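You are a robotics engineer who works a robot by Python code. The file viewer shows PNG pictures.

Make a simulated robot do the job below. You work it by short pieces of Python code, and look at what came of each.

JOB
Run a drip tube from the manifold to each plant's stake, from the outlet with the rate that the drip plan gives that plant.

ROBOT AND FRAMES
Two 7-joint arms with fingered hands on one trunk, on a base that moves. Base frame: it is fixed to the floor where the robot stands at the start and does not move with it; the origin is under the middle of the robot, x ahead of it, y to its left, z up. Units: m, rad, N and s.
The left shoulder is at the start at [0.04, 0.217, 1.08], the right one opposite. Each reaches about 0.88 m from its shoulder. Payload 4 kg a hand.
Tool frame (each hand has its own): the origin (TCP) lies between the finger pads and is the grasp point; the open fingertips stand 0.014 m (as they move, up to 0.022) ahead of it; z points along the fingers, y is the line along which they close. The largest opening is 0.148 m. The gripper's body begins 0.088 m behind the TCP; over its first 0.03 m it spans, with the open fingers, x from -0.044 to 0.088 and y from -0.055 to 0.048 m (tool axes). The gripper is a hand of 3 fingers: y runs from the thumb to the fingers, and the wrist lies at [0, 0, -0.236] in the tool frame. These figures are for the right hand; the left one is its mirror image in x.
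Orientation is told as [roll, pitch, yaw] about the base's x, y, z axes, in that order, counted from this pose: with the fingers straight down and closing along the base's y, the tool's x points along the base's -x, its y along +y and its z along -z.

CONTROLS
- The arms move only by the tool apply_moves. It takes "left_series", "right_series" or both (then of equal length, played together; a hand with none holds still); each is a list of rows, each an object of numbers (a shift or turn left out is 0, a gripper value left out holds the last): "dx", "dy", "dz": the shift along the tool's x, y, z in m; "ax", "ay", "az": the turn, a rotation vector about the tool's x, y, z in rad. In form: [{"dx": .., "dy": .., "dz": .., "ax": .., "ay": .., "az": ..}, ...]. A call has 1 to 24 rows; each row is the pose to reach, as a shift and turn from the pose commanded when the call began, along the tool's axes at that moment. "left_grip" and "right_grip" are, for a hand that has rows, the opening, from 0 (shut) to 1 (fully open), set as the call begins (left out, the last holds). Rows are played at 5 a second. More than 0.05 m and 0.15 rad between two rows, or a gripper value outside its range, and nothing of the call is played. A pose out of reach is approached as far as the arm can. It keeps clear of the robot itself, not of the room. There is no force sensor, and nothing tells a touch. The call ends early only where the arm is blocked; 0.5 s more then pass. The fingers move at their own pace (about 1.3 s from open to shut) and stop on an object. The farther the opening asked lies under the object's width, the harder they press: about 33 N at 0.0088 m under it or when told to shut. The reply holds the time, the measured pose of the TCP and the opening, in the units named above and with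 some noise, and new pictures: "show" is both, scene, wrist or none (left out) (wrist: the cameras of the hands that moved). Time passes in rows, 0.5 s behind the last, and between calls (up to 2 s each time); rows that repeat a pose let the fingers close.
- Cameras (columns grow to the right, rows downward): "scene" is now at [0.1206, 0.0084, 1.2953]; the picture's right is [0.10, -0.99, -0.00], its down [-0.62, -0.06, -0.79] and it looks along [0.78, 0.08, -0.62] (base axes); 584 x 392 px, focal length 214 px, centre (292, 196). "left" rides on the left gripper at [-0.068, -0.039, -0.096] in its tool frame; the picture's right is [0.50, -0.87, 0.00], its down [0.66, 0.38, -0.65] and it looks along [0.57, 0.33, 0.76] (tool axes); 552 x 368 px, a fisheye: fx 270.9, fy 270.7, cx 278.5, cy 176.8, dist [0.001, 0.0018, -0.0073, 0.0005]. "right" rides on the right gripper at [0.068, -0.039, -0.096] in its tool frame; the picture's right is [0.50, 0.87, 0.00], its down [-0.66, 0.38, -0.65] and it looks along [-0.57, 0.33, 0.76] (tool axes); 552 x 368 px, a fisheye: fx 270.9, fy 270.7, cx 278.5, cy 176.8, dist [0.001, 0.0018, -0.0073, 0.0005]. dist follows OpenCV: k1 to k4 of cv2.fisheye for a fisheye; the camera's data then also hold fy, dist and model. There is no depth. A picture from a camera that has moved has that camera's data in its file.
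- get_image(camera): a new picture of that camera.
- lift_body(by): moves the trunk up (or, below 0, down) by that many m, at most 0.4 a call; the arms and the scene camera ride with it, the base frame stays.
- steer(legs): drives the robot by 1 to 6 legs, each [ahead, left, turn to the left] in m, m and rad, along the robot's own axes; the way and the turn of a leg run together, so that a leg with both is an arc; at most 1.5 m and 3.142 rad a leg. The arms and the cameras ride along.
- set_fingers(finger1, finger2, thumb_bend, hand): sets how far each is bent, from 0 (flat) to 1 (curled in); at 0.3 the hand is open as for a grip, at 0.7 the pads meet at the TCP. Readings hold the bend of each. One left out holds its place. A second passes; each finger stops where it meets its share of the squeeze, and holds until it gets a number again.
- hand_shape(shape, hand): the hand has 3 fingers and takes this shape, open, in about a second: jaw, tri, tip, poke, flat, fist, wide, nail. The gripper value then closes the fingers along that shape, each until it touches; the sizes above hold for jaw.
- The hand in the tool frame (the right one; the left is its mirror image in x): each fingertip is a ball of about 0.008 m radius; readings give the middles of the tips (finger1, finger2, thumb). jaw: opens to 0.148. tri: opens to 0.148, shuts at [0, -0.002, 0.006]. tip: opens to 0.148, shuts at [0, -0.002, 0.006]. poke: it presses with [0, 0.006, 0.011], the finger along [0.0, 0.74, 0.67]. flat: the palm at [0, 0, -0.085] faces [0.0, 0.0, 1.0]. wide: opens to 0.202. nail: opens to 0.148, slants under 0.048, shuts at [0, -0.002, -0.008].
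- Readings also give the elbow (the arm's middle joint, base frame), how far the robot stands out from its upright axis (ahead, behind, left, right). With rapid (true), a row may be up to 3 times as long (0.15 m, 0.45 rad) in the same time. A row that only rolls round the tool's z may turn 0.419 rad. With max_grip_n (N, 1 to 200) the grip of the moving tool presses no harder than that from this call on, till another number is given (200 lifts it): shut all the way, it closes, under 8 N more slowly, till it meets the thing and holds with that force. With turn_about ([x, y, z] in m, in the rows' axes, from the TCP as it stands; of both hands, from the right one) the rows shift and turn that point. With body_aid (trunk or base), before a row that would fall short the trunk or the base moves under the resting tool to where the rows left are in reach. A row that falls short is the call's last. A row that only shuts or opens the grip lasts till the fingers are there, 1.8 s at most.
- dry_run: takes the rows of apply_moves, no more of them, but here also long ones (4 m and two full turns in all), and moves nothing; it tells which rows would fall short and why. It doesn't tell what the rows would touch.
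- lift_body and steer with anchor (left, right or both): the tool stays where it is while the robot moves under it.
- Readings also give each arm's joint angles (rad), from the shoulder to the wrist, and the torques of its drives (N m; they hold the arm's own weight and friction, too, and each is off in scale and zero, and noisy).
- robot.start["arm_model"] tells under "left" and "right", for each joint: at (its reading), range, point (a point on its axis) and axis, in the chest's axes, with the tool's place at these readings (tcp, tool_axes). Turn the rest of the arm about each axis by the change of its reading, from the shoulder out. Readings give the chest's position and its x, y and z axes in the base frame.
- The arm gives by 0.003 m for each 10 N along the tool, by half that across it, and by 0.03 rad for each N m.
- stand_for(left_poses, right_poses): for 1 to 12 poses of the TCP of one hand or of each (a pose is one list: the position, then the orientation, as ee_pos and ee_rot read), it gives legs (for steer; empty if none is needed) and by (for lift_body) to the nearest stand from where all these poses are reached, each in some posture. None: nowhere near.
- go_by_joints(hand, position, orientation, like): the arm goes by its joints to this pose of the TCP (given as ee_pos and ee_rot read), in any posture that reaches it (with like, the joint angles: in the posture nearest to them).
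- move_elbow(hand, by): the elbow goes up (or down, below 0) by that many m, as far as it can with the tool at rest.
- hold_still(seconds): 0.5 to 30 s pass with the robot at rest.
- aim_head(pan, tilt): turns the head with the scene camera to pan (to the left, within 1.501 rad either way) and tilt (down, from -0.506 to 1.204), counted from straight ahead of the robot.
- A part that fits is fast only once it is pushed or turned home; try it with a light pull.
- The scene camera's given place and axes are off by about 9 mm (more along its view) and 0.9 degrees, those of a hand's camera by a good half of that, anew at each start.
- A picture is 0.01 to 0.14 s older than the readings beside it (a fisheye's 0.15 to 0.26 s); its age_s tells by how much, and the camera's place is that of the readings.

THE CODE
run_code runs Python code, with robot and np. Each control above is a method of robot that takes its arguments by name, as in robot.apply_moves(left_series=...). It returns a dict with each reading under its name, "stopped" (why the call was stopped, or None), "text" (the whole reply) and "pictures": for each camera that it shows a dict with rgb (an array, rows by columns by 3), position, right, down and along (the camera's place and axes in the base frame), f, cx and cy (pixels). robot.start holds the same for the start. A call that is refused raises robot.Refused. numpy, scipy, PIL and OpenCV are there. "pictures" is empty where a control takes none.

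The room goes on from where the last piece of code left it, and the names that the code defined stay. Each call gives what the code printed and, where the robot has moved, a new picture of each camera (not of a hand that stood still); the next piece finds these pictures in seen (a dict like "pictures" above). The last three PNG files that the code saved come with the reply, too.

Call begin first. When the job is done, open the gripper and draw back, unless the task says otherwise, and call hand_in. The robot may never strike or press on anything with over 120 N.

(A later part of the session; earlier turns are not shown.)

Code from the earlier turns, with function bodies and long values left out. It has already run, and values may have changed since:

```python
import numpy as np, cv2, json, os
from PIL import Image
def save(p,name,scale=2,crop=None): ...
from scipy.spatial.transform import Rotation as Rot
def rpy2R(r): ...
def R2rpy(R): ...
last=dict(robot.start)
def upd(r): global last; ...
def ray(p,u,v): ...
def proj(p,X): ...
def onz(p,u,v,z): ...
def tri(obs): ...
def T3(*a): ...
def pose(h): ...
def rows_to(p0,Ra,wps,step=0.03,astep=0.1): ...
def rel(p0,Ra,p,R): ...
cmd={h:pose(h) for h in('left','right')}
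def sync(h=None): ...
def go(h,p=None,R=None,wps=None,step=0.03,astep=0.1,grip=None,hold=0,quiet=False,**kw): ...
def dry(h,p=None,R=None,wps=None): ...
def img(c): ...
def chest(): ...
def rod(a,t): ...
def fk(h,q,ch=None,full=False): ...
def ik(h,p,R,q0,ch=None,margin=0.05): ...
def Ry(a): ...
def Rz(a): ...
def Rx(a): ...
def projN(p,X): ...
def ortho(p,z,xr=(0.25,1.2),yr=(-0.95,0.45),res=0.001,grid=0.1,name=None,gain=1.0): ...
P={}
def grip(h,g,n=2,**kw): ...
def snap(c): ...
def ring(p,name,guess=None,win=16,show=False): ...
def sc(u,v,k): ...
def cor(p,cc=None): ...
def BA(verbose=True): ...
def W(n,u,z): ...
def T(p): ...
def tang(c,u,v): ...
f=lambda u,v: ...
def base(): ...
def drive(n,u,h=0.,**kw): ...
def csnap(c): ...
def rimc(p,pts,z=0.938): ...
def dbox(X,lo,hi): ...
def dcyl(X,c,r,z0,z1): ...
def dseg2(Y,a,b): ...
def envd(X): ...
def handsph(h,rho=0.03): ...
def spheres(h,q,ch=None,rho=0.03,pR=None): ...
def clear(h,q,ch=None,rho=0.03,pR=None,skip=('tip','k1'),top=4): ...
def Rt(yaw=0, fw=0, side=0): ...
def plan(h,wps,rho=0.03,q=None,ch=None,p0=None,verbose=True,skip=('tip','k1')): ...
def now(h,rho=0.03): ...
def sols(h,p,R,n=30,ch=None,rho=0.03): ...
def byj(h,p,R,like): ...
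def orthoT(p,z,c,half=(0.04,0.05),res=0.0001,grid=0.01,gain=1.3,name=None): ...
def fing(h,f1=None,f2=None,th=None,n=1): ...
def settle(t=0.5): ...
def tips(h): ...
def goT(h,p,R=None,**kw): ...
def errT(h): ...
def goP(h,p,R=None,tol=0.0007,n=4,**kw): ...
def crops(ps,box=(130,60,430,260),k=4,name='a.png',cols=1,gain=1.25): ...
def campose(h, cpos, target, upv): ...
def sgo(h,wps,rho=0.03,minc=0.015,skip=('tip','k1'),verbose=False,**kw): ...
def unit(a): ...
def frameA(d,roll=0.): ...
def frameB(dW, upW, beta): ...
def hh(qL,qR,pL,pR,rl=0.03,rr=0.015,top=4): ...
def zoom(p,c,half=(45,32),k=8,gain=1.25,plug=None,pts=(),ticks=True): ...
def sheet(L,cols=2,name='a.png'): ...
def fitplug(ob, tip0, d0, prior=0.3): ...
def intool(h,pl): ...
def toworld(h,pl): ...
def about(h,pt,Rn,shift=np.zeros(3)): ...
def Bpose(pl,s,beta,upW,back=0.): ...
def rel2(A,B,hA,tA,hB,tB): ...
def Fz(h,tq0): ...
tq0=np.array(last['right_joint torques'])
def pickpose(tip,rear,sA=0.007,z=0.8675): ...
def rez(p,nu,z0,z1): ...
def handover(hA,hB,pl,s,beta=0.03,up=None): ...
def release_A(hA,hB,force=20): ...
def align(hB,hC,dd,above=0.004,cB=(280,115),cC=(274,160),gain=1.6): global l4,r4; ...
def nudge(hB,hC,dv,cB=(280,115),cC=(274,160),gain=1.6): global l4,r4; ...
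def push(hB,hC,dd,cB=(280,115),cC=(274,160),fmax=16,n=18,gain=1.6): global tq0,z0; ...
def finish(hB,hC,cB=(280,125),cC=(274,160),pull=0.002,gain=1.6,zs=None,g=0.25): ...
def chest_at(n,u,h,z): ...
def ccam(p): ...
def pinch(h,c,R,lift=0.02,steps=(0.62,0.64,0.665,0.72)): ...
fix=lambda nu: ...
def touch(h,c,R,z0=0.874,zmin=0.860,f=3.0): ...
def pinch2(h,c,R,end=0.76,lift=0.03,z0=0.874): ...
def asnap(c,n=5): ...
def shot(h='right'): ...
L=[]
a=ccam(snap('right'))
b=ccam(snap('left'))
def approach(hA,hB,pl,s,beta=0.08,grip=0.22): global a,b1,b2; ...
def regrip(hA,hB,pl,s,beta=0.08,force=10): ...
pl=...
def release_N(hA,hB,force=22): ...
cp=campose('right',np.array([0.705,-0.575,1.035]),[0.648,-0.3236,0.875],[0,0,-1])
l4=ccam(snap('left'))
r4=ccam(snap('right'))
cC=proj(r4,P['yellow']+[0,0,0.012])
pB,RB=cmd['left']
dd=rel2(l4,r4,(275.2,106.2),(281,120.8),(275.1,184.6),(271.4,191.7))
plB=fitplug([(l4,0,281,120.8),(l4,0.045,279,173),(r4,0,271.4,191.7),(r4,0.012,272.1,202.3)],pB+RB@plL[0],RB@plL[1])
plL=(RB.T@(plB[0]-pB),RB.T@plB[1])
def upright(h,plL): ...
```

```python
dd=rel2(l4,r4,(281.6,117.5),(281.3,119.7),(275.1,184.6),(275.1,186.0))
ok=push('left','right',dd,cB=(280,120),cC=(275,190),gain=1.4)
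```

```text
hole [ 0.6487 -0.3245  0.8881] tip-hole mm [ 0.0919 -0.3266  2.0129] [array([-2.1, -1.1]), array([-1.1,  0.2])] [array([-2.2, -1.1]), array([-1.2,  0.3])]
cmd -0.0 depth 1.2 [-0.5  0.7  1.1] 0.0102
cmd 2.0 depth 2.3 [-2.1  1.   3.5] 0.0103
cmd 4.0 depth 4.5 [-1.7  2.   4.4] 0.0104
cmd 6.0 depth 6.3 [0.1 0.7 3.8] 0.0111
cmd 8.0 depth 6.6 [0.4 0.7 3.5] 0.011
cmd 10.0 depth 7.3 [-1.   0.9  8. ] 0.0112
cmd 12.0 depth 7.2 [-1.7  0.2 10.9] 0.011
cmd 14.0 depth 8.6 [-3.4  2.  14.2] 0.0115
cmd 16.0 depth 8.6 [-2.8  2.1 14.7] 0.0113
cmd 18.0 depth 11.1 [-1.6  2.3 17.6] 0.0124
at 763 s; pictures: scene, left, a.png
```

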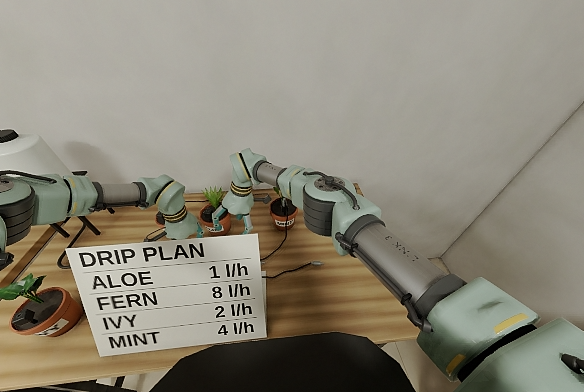

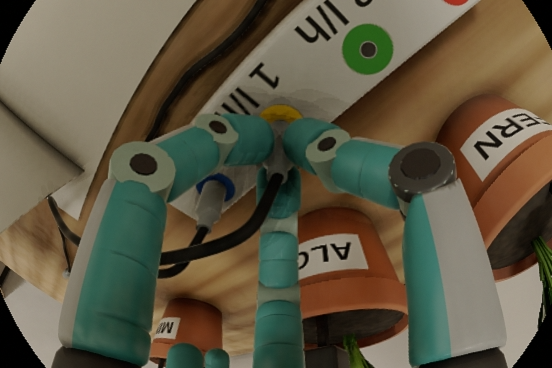

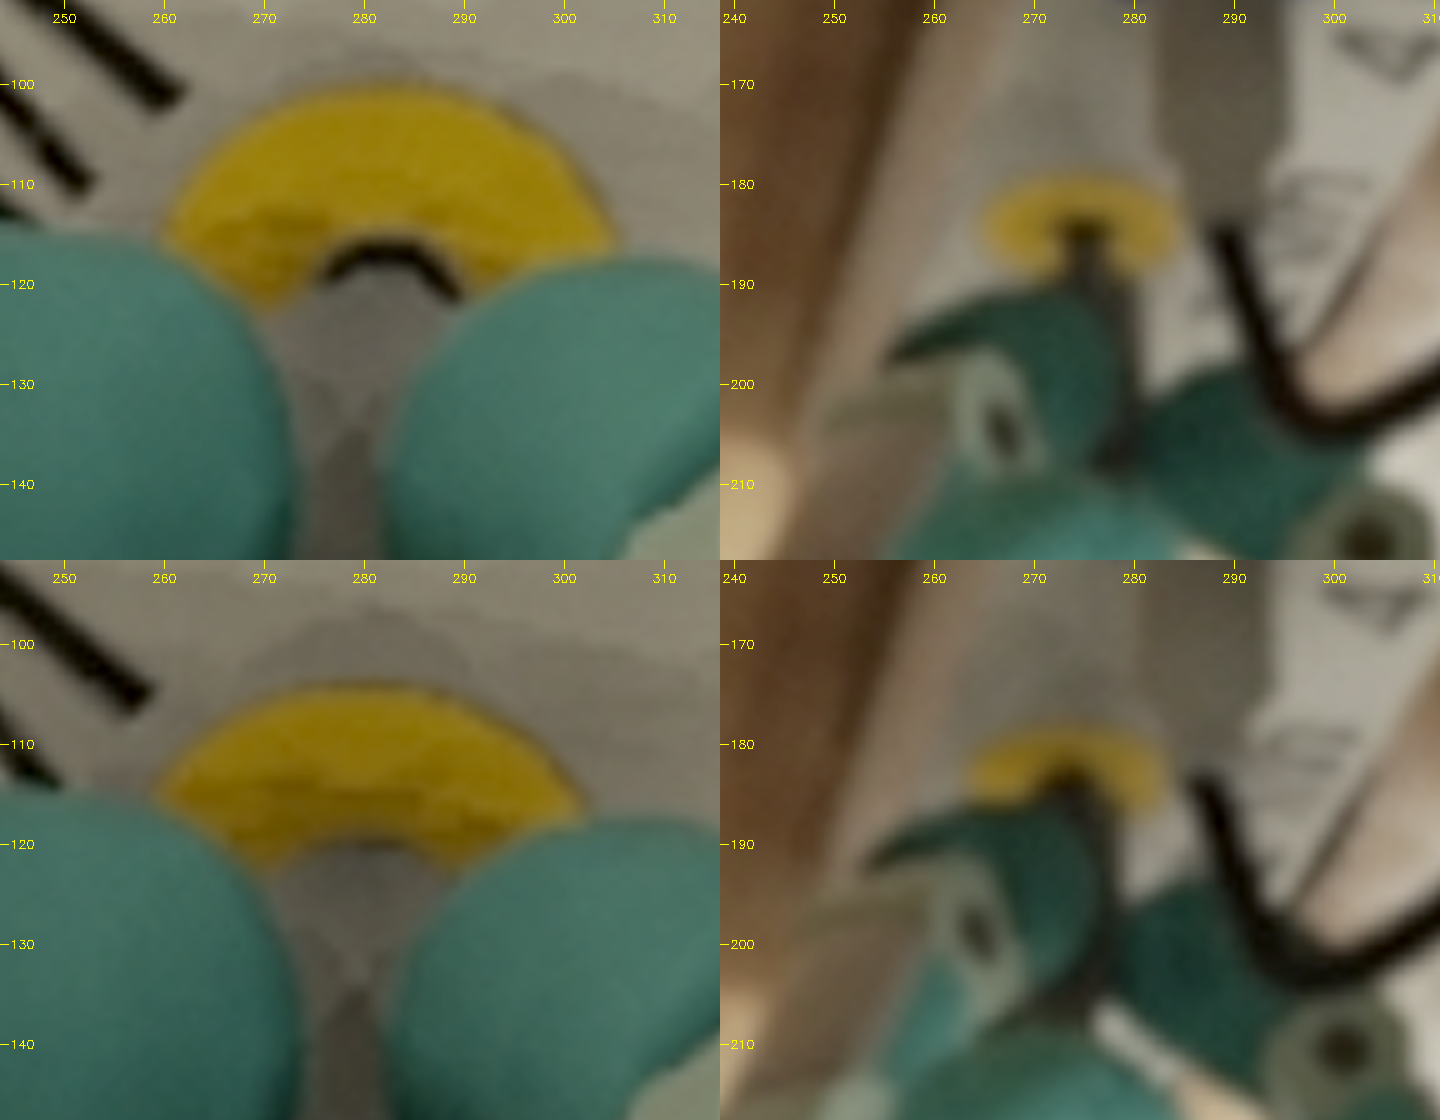

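```python
settle(); print(Fz('left',tq0),errT('left'),errT('right'),last['left_fingertips'],last['chest position'])
def avg(c,n=4):
    L=[snap(c) for i in range(n)]; q=dict(L[-1]); q['rgb']=np.mean([p['rgb'] for p in L],0).round().astype(np.uint8); return ccam(q)
r5=avg('right'); l5=avg('left')
sheet([zoom(r5,(275,180),(30,30),12,gain=1.8),zoom(l5,(280,145),(60,60),6,gain=1.6)])
Image.fromarray(zoom(r5,(260,210),(120,90),5,gain=1.5)).save('b.png')
```

```text
[-2.0322  2.3376 17.7839] [0.0026 0.0003 0.0068] [-0.0008  0.0029  0.    ] [[-0.0108, 0.0063, 0.0047], [0.0109, 0.0062, 0.0051], [0.0005, -0.0097, 0.0036]] [0.2245, -0.5638, 1.324]
at 764 s; pictures: scene, a.png, b.png
```

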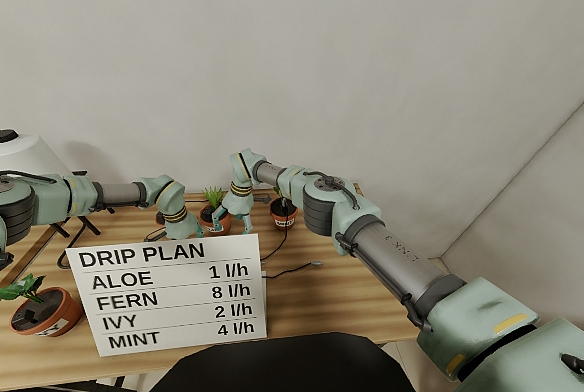

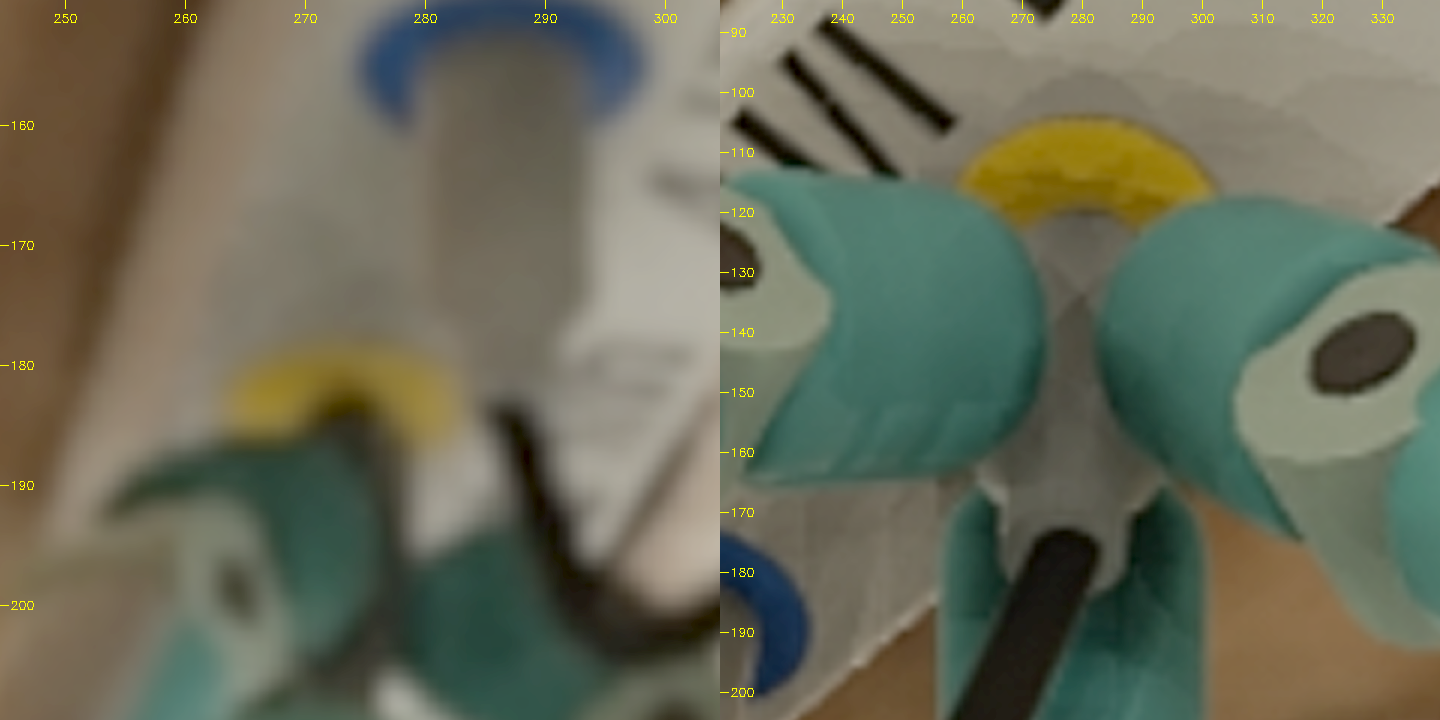

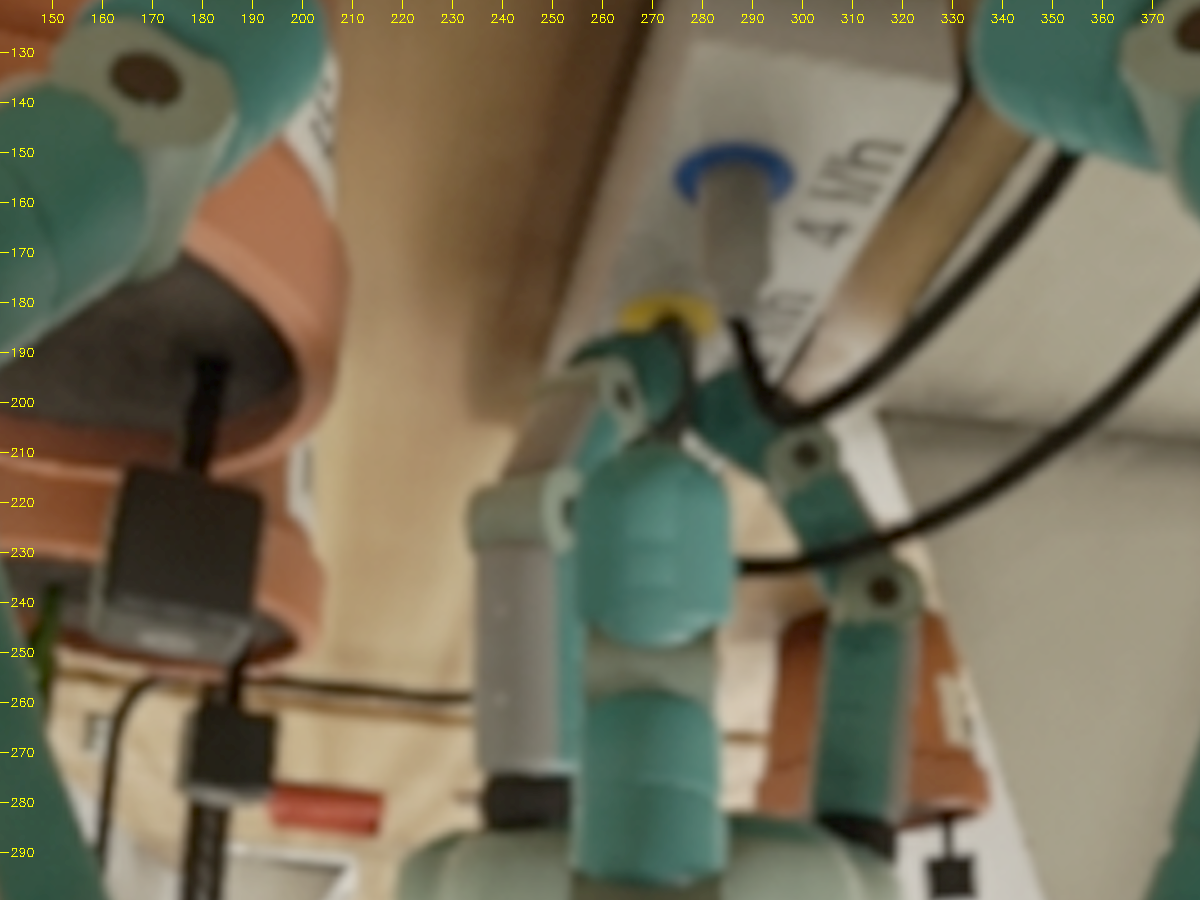

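```python
h='left'; cz0=cmd[h][0].copy(); ims=[]
def st(dv,show=False):
    go(h,cz0+W(*dv),quiet=True,hold=1,step=0.003); F=Fz(h,tq0)
    l=snap('left'); rgb=l['rgb'].astype(float); col=(rgb[90:122,277:285,0]-rgb[90:122,277:285,2]).mean(1); k=np.argmax(col>col.max()/2)
    print(np.array(dv)*1000,'depth %.1f'%((z0-pose(h)[0][2])*1000),F.round(1),errT(h),last[h+'_gripper_width'],'ring top',90+k)
    if show: ims.extend([zoom(l,(280,120),(36,28),10,gain=1.4),zoom(snap('right'),(275,190),(36,28),10,gain=1.6)])
    return F
st((0,0,0.006),True)
for dv in[(0,0,0.002),(-0.001,0,0),(-0.001,0,-0.002),(-0.001,0,-0.004)]:
    F=st(dv)
    if F[2]>24: break
ims.extend([zoom(snap('left'),(280,120),(36,28),10,gain=1.4),zoom(snap('right'),(275,190),(36,28),10,gain=1.6)]); sheet(ims)
```

```text
[0. 0. 6.] depth 9.6 [-1.5  0.9  7.9] [0.0001 0.0012 0.0024] 0.0117 ring top 105
[0. 0. 2.] depth 10.1 [ 0.2  0.7 10.9] [-0.0002  0.0011  0.0059] 0.0117 ring top 106
[-1.  0.  0.] depth 14.6 [0.7 1.2 9.3] [0.0031 0.0001 0.0034] 0.0116 ring top 109
[-1.  0. -2.] depth 14.9 [-0.1  1.7 14.3] [0.0031 0.0002 0.0051] 0.0117 ring top 110
[-1.  0. -4.] depth 15.5 [-0.5  2.2 16.7] [0.0026 0.0018 0.0065] 0.0127 ring top 110
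at 769 s; pictures: scene, left, a.png
```

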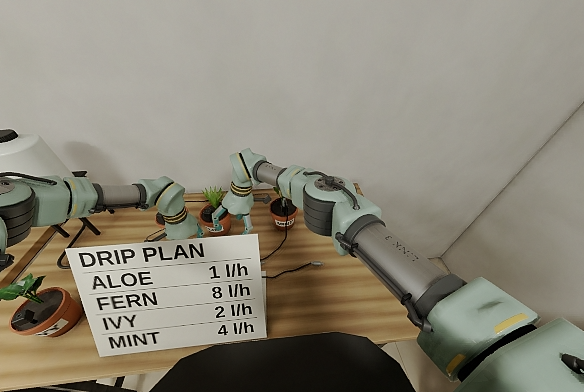

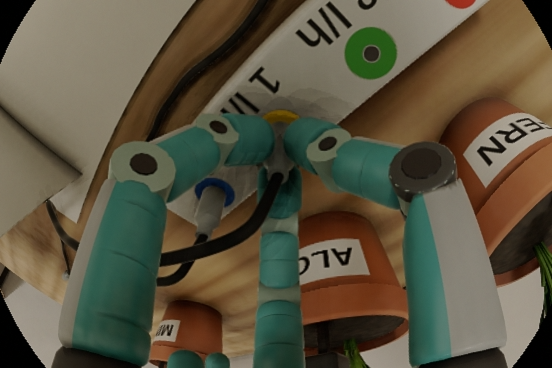

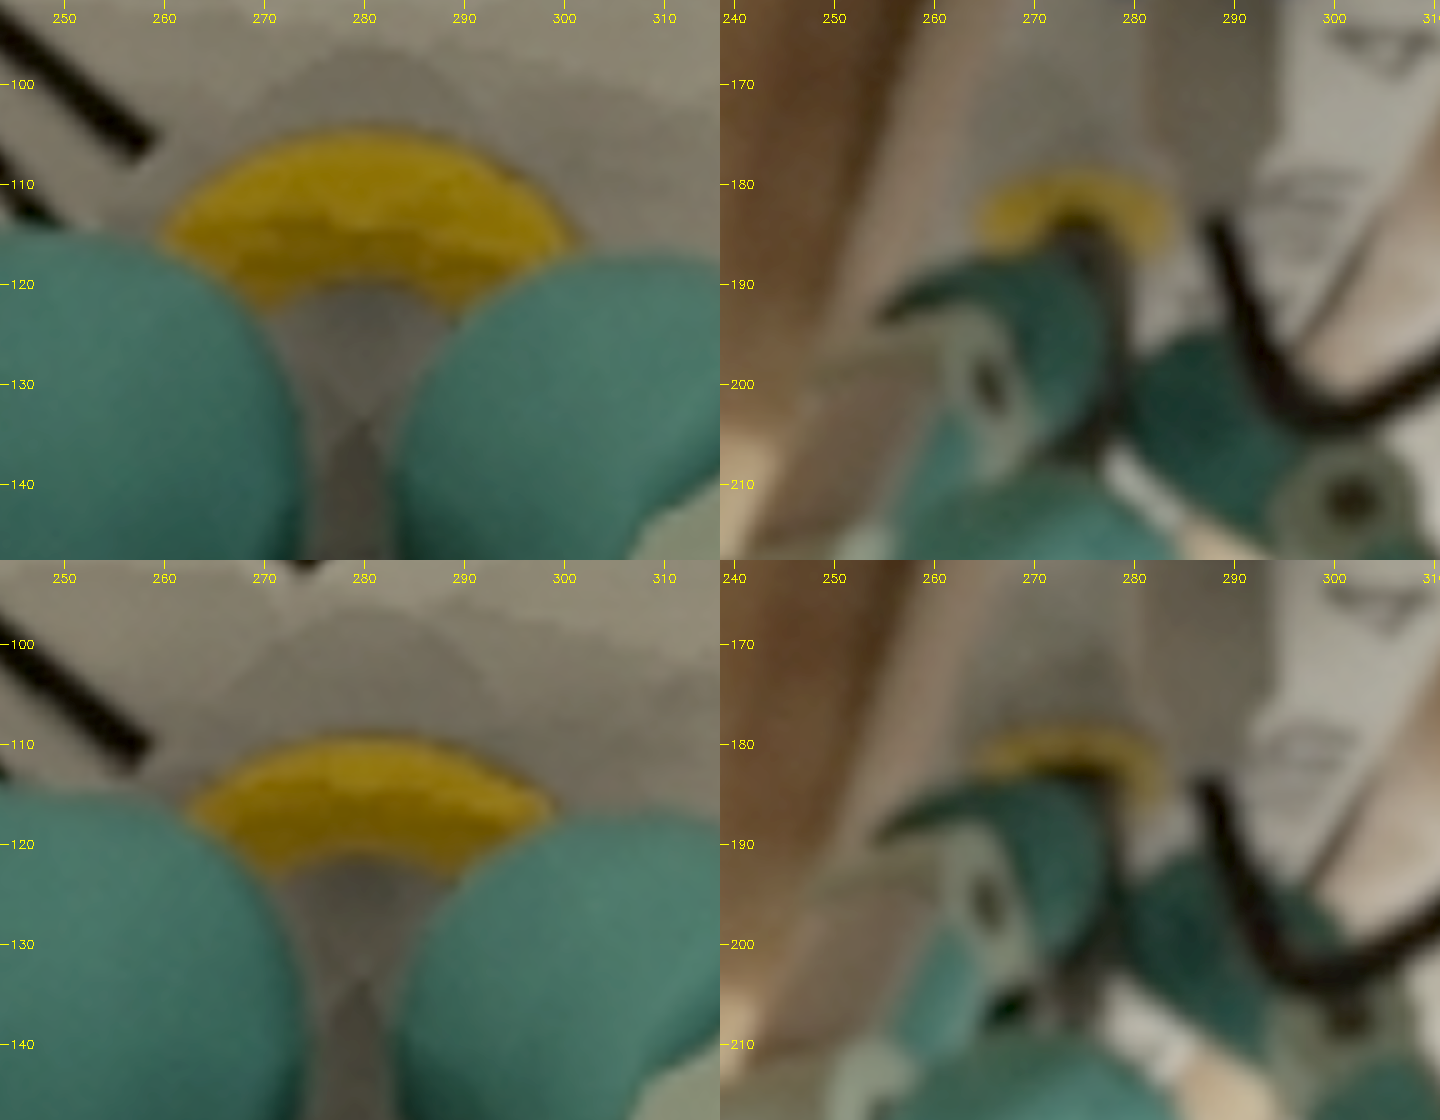

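```python
cmd_before=cmd['left']
finish('left','right',cB=(280,125),cC=(275,190),zs=z0-0.0145,g=0.22)
```

```text
-0.003 depth 15.0 [1.7 0.8 8.1]
0.0 depth 14.5 [3.6 0.4 1. ]
0.002 depth 14.0 [ 1.6  0.1 -3.1]
-0.005 depth 15.0 [-0.6  1.2  9.9]
-0.0005 depth 14.4 [3.1 1.2 1. ]
at 777 s; pictures: scene, left, a.png
```

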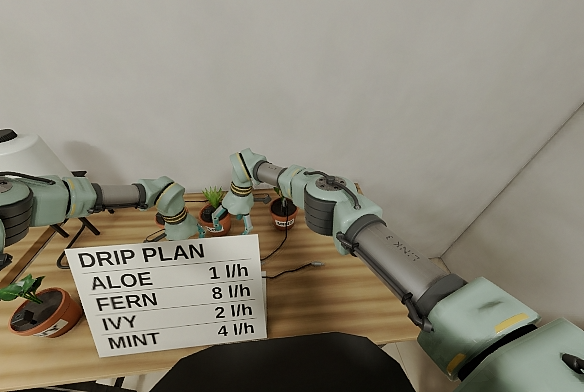

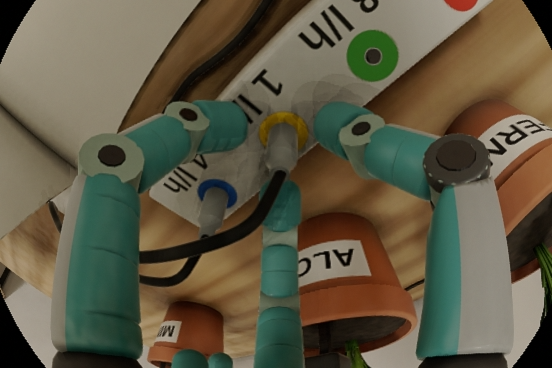

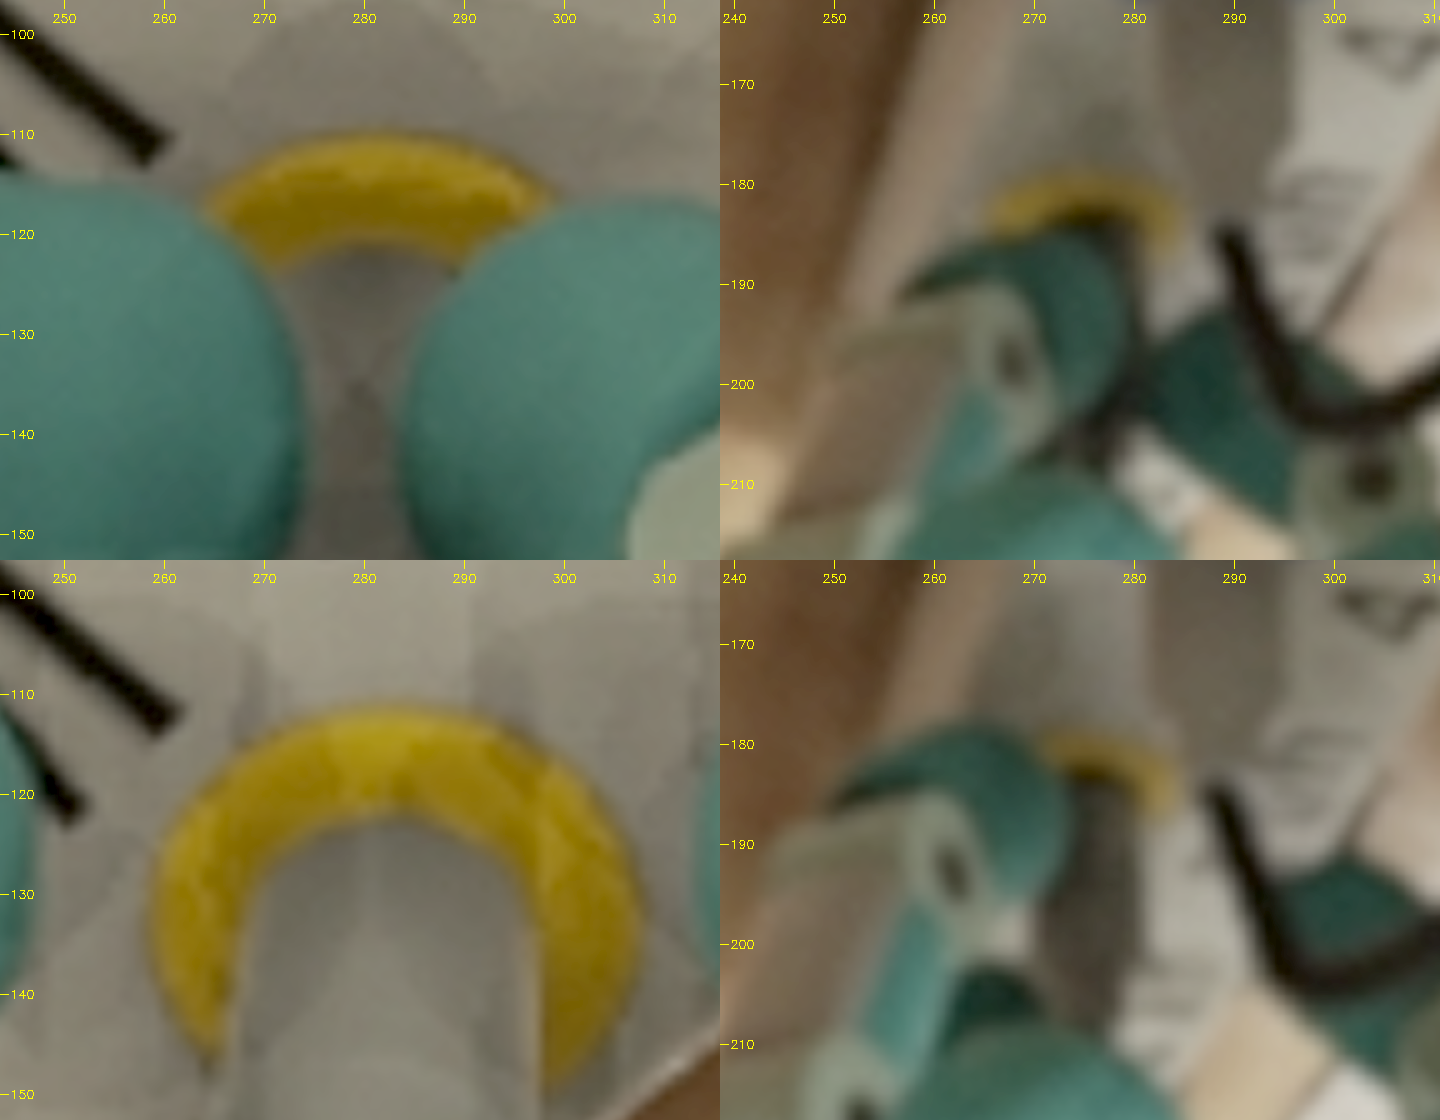

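```python
sgo('left',[(W(0.648,-0.325,0.99),Rt(2.85)),(W(0.66,-0.31,1.06),Rt(2.85)),(W(0.66,-0.30,1.2),Rt(2.85))],step=0.015); settle()
r5=avg('right'); Image.fromarray(zoom(r5,(280,180),(45,45),9,gain=1.5)).save('a.png')
sgo('right',[(cmd['right'][0]+W(-0.02,-0.06,0.09),cmd['right'][1]),(W(0.60,-0.72,1.12),Rt(0.6)),(W(0.60,-0.72,1.0),Rt(0.1))],rho=0.05,grip=0.5); settle()
r6=ccam(snap('right')); orthoT(r6,0.859,(0.62,-0.66),(0.15,0.2),res=0.0004,grid=0.05,name='b.png');
```

```text
left [ 0.66   -0.2985  1.1988] err [ 0.      0.0015 -0.0012] q [2.142, 0.675, -2.21, 1.408, -1.607, 1.682, 1.326] way (0.031, 'aloe_stake', 'k2') now (0.132, 'sign', 'k2')
right [ 0.6039 -0.7158  0.9991] err [ 0.0039  0.0042 -0.0009] q [1.471, 0.482, -1.695, 1.681, -2.203, 1.696, 2.161] way (0.057, 'mint_plant', 'cam') now (0.084, 'mint_stake', 'k2')
at 787 s; pictures: scene, right, left, a.png, b.png
```

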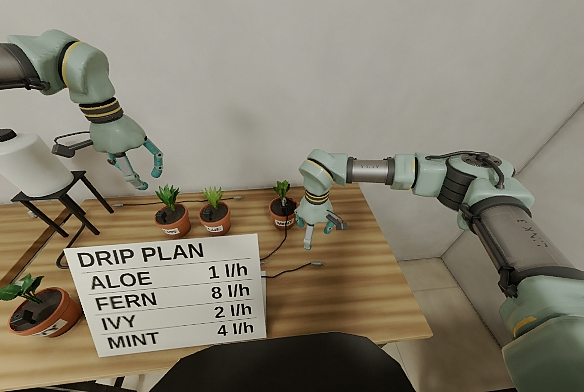

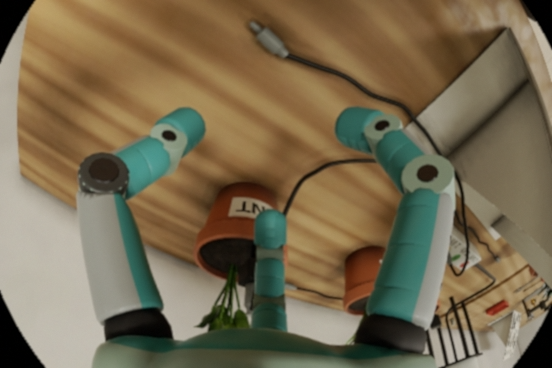

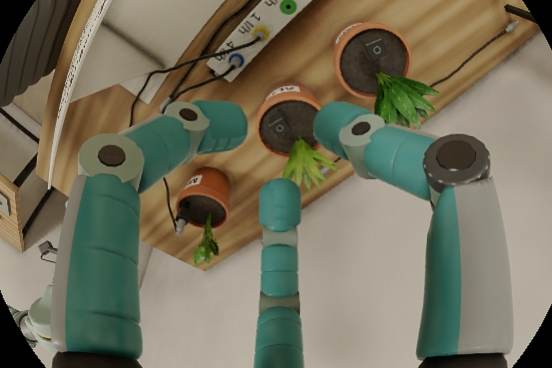

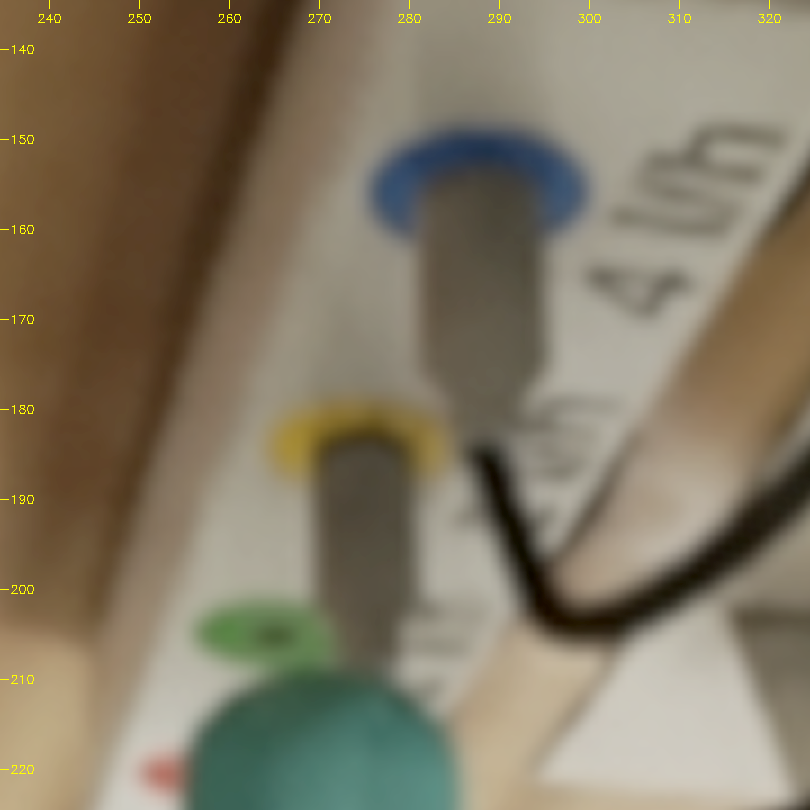

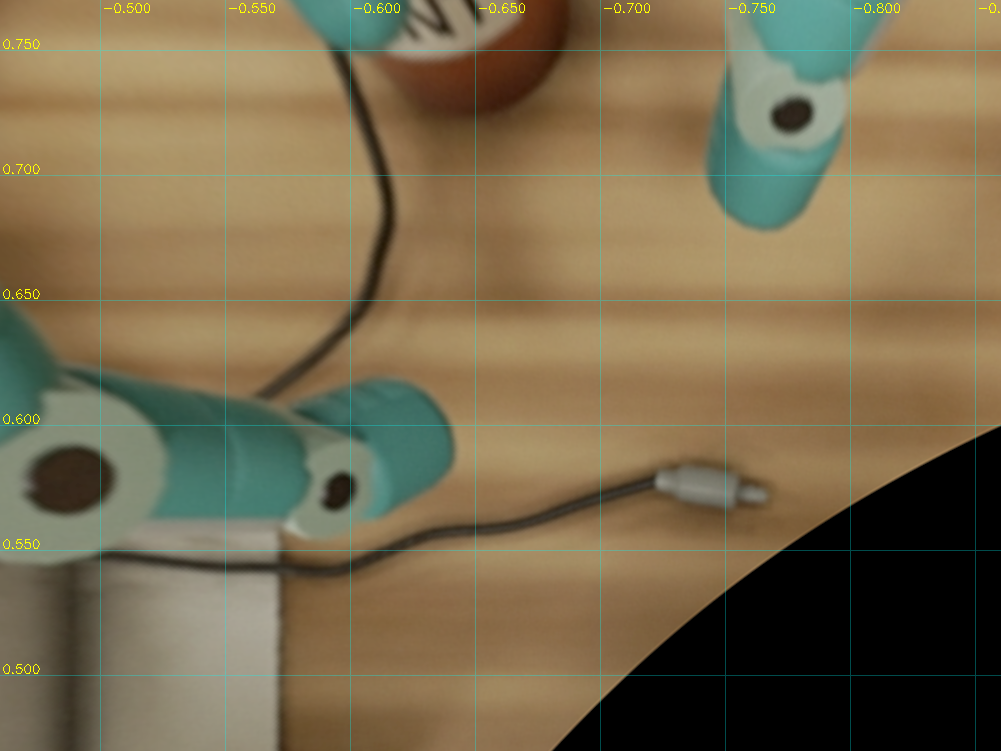

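```python
def hoverN(h,c,yaw,via=(),z=0.880):
    global r6
    upd(robot.hand_shape(shape='nail',hand=h))
    go(h,quiet=True,grip=0.22,hold=2,max_grip_n=12)
    sgo(h,list(via)+[(W(c[0],c[1],z+0.05),Rt(yaw)),(W(c[0],c[1],z),Rt(yaw))],step=0.02); settle()
    r6=ccam(snap(h)); orthoT(r6,0.858,c,(0.035,0.04),name='a.png')
def pickN(h,face,d,yaw=None,sA=0.005,force=12,z0=0.858,lift=0.025):
    global L
    d=unit(np.array(d,float)); c=np.array(face)+d*(0.0075-sA); yaw=np.arctan2(d[0],-d[1]) if yaw is None else yaw; R=Rt(yaw)
    go(h,W(c[0],c[1],z0+0.012),R,quiet=True,step=0.01); go(h,W(c[0],c[1],z0),R,quiet=True,step=0.005); z=z0-0.004
    go(h,W(c[0],c[1],z),R,quiet=True,step=0.002,hold=1); t0=np.array(last[h+'_joint torques']); log=[]; Fs=[0]
    while z>0.843:
        z-=0.001; go(h,W(c[0],c[1],z),R,quiet=True); F=Fz(h,t0)[2]; log.append((round(z,3),round(float(F),1))); Fs.append(F)
        if F>4.5: break
    print(log); z+=0.0013
    go(h,W(c[0],c[1],z),R,quiet=True,hold=1); L=[]
    def shot():
        print(last[h+'_gripper_width'],last[h+'_fingertips']); L.append(zoom(snap(h),(280,180),(60,42),6,gain=1.6))
    shot()
    go(h,quiet=True,grip=0.12,hold=2,max_grip_n=force); go(h,quiet=True,grip=0.0,hold=4); settle(); shot()
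    go(h,W(c[0],c[1],z+lift),quiet=True,step=0.007); settle(); shot(); sheet(L)
hoverN('right',(0.5745,-0.750),-0.13)
```

```text
right [ 0.5774 -0.7465  0.8783] err [ 0.0029  0.0035 -0.0017] q [1.211, 0.536, -1.695, 1.641, -2.363, 1.539, 2.41] way (0.055, 'table', 'k2') now (0.053, 'table', 'k2')
at 793 s; pictures: scene, right, a.png
```

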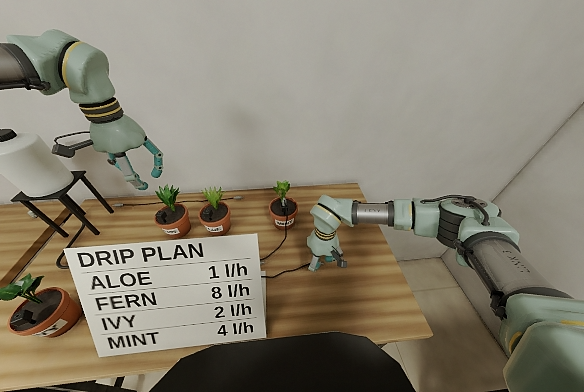

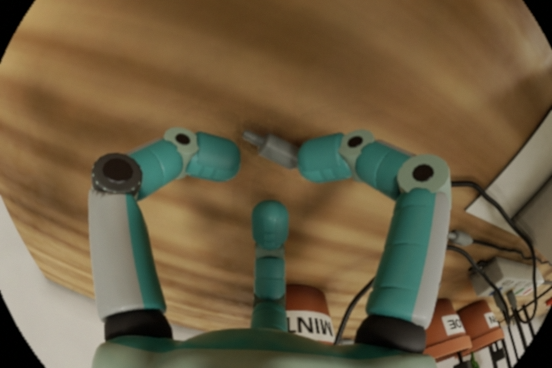

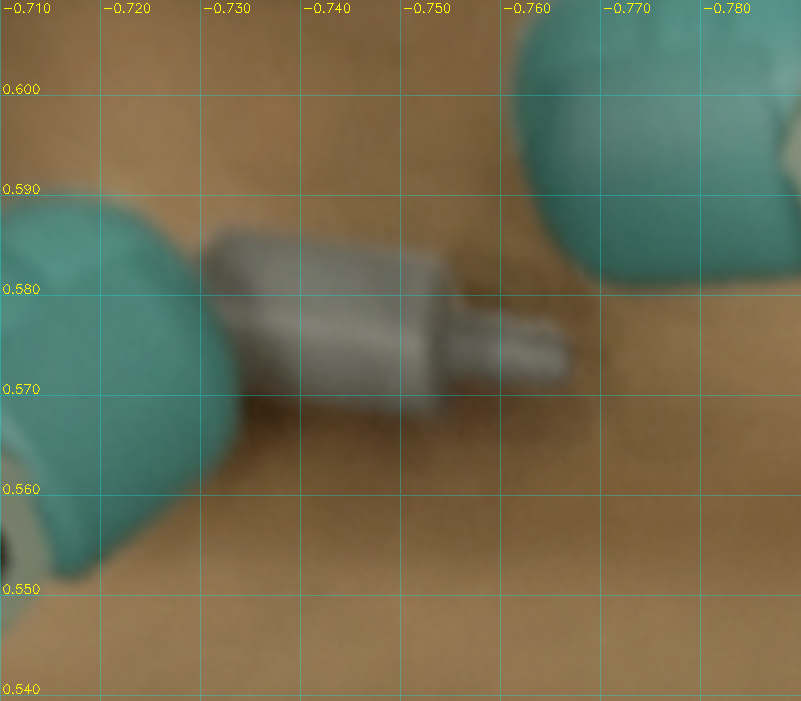

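```python
pickN('right',(0.5755,-0.7545),(-0.11,-0.99))
```

```text
[(0.853, -2.0), (0.852, -0.2), (0.851, -2.2), (0.85, 0.1), (0.849, 3.3), (0.848, 2.7), (0.847, 6.5)]
0.0323 [[0.0208, 0.012, -0.0074], [-0.0208, 0.0111, -0.0079], [0.0004, -0.0247, -0.0081]]
0.0183 [[0.0131, 0.0072, -0.0097], [-0.0115, 0.007, -0.0099], [0.0005, -0.0159, -0.0095]]
0.0178 [[0.0131, 0.0072, -0.0097], [-0.0115, 0.007, -0.0099], [0.0005, -0.0159, -0.0095]]
at 804 s; pictures: scene, right, a.png
```

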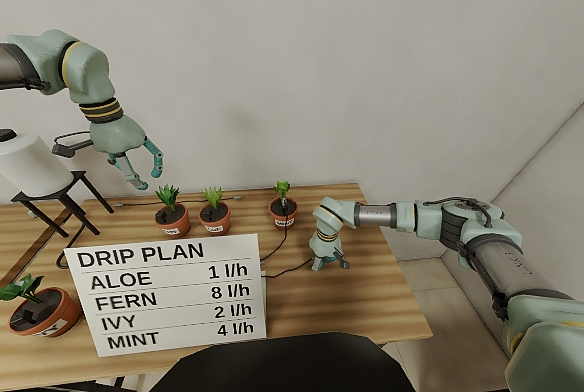

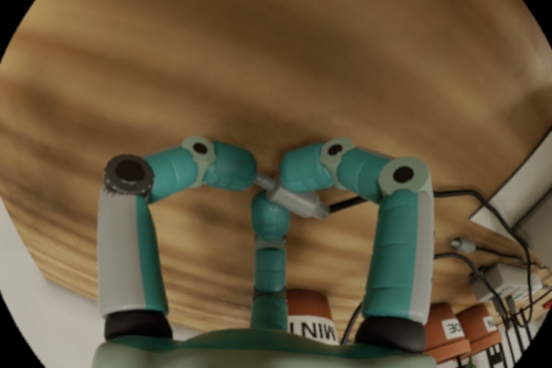

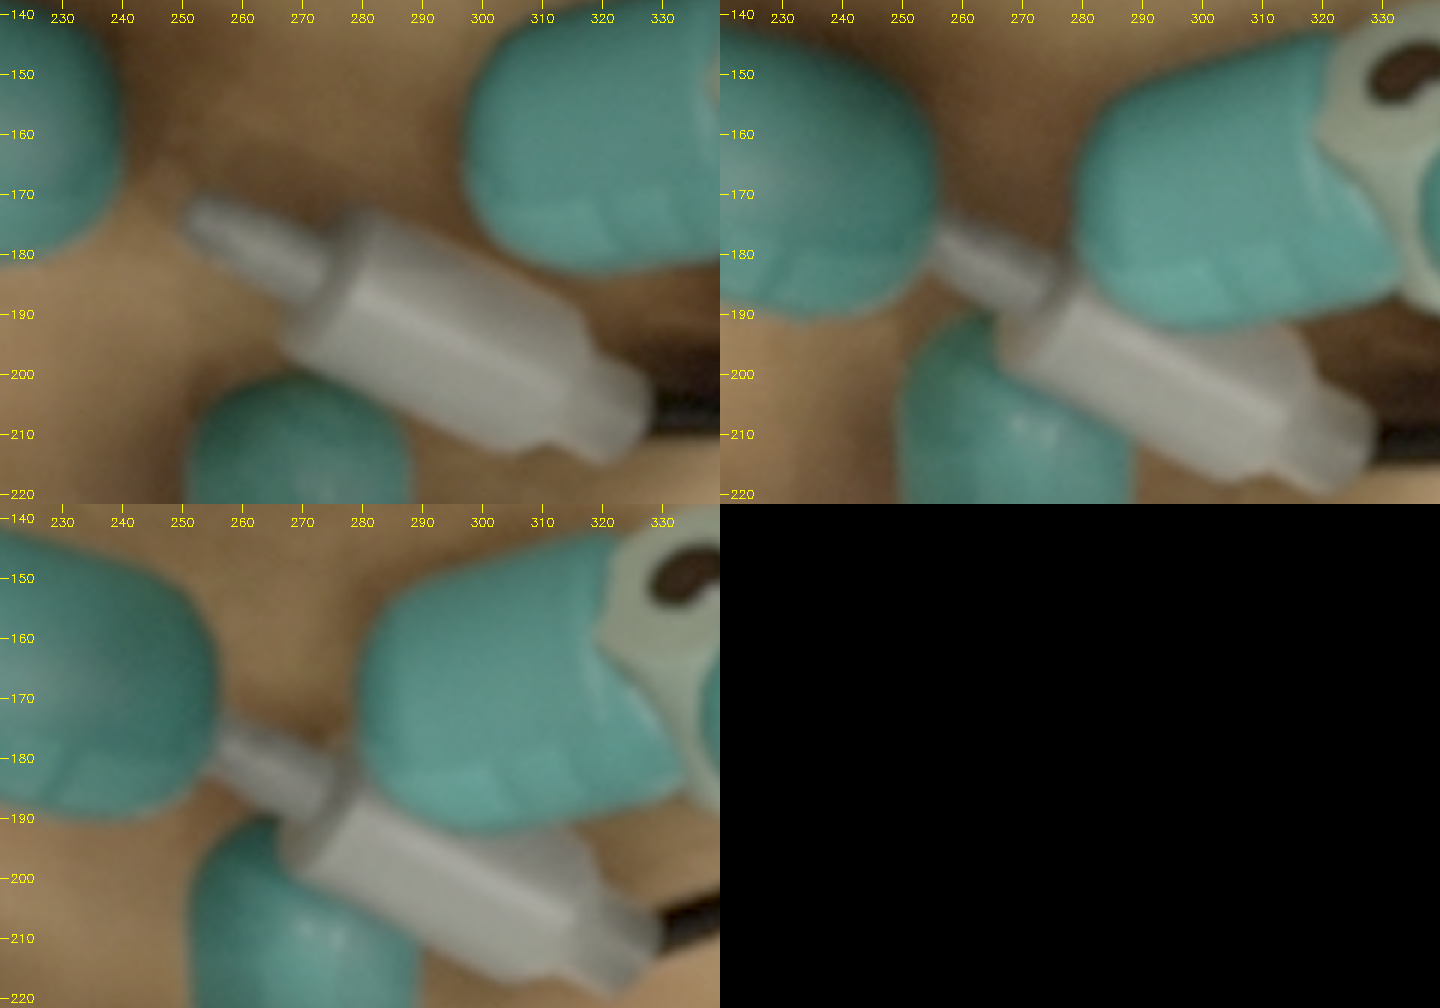

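```python
RA=frameA([0.15,-0.98,-0.12]); H=np.array([0.645,-0.62,1.19])
dW=-RA[:,1]; RB=frameB(dW,-RA[:,2],0.06)
pw=W(*H)+RA[:,2]*(-0.01)+RA[:,1]*0.11+[0,0,0.01]; print(T(pw))
wl=[(W(0.64,-0.35,1.24),Rt(1.5)),(W(0.62,-0.40,1.24),Rt(0.15)),(W(0.62,-0.46,1.23),Rt(0.15,0,-0.7)),(pw,RB)]
plan('left',wl+[(pw-RA[:,1]*0.085-[0,0,0.01],RB)])
wr=[(W(0.60,-0.72,0.96),Rt(-0.1)),(W(0.615,-0.675,1.08),Rt(0.05)),(W(*H),RA)]
plan('right',wr)
```

```text
[ 0.6287 -0.5132  1.2231]
[ 0.64 -0.35  1.24] ik 0.000 q [ 2.21  0.6  -2.18  1.47 -1.57  1.73  0.07] elb [ 0.41 -0.2   1.5 ] 
   way [(0.136, 'sign', 'k2'), (0.209, 'aloe_plant', 'k2'), (0.21, 'fern_plant', 'k2')] end [(0.168, 'sign', 'k2'), (0.238, 'aloe_plant', 'k2')]
[ 0.62 -0.4   1.24] ik 0.000 q [ 2.21  0.56 -2.12  1.57 -1.56  1.7  -1.11] elb [ 0.41 -0.21  1.5 ] 
   way [(0.154, 'sign', 'k2'), (0.247, 'strut', 'k2'), (0.251, 'aloe_plant', 'k2')] end [(0.154, 'sign', 'k2'), (0.248, 'aloe_plant', 'k2')]
[ 0.62 -0.46  1.23] ik 0.000 q [ 1.89  0.83 -1.8   1.62 -1.18  1.31 -1.14] elb [ 0.4  -0.13  1.4 ] 
   way [(0.125, 'sign', 'k2'), (0.206, 'strut', 'k2'), (0.215, 'aloe_plant', 'k2')] end [(0.125, 'sign', 'k2'), (0.206, 'strut', 'k2')]
[ 0.6287 -0.5132  1.2231] ik 0.000 q [ 1.3   0.94 -1.36  1.74 -0.68  0.76 -1.49] elb [ 0.38 -0.11  1.26] 
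   way [(0.089, 'sign', 'wrist2'), (0.16, 'strut', 'wrist2'), (0.184, 'ivy_plant', 'elbow')] end [(0.089, 'sign', 'wrist2'), (0.16, 'strut', 'wrist2')]
[ 0.6414 -0.5967  1.2029] ik 0.000 q [ 1.31  0.75 -1.43  1.72 -0.71  0.57 -1.38] elb [ 0.42 -0.16  1.25] 
   way [(0.075, 'sign', 'fore2'), (0.134, 'strut', 'fore2'), (0.175, 'mint_plant', 'k2')] end [(0.075, 'sign', 'fore2'), (0.134, 'strut', 'fore2')]
[ 0.6  -0.72  0.96] ik 0.000 q [ 1.36  0.48 -1.66  1.64 -2.28  1.67  2.34] elb [ 0.47 -0.96  1.25] 
   way [(0.077, 'table', 'k2'), (0.102, 'mint', 'k2'), (0.111, 'mint_stake', 'k2')] end [(0.084, 'mint_stake', 'k2'), (0.093, 'mint', 'k2')]
[ 0.615 -0.675  1.08 ] ik 0.000 q [ 1.59  0.38 -1.63  1.6  -2.13  1.84  2.15] elb [ 0.49 -0.92  1.33] 
   way [(0.082, 'sign', 'k2'), (0.125, 'mint_plant', 'k2'), (0.135, 'mint_stake', 'k2')] end [(0.082, 'sign', 'k2'), (0.125, 'mint_plant', 'k2')]
[ 0.645 -0.62   1.19 ] ik 0.000 q [ 1.75  0.25 -1.54  1.33 -1.97  1.93  1.88] elb [ 0.49 -0.88  1.39] 
   way [(0.08, 'sign', 'k2'), (0.137, 'mint_plant', 'k2'), (0.158, 'mint_stake', 'k2')] end [(0.126, 'sign', 'k2'), (0.199, 'mint_plant', 'k2')]
at 804 s; pictures: none, as the robot has not moved
```

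```python
def look2(hA,hB):
    global a,b,pl
    settle(); a=ccam(snap(hA)); b=ccam(snap(hB)); pA,RA=cmd[hA]
    pl=(pA+RA@np.array([0,-0.0075,-0.010]),-RA[:,1]); print(last[hA+'_fingertips'])
    cb=proj(b,pl[0]-0.03*pl[1]); ca=proj(a,pl[0]-0.022*pl[1])
    sheet([zoom(a,ca,(45,32),8,gain=1.4,plug=pl),zoom(b,cb,(45,32),8,gain=1.6,plug=pl),zoom(a,ca,(45,32),8,gain=1.4),zoom(b,cb,(45,32),8,gain=1.6)])
sgo('left',wl,astep=0.13,grip=0.25)
sgo('right',wr,step=0.016)
look2('right','left')
```

```text
left [ 0.6291 -0.5118  1.2236] err [0.0004 0.0014 0.0005] q [1.299, 0.949, -1.347, 1.759, -0.689, 0.754, -1.482] way (0.089, 'sign', 'wrist2') now (0.089, 'sign', 'wrist2')
right [ 0.6458 -0.6166  1.1897] err [ 0.0008  0.0034 -0.0003] q [1.766, 0.239, -1.557, 1.34, -1.957, 1.918, 1.908] way (0.07, 'table', 'k2') now (0.125, 'sign', 'k2')
[[0.0127, 0.0079, -0.0099], [-0.0121, 0.0085, -0.0112], [-0.0006, -0.0151, -0.0096]]
at 819 s; pictures: scene, right, left, a.png
```

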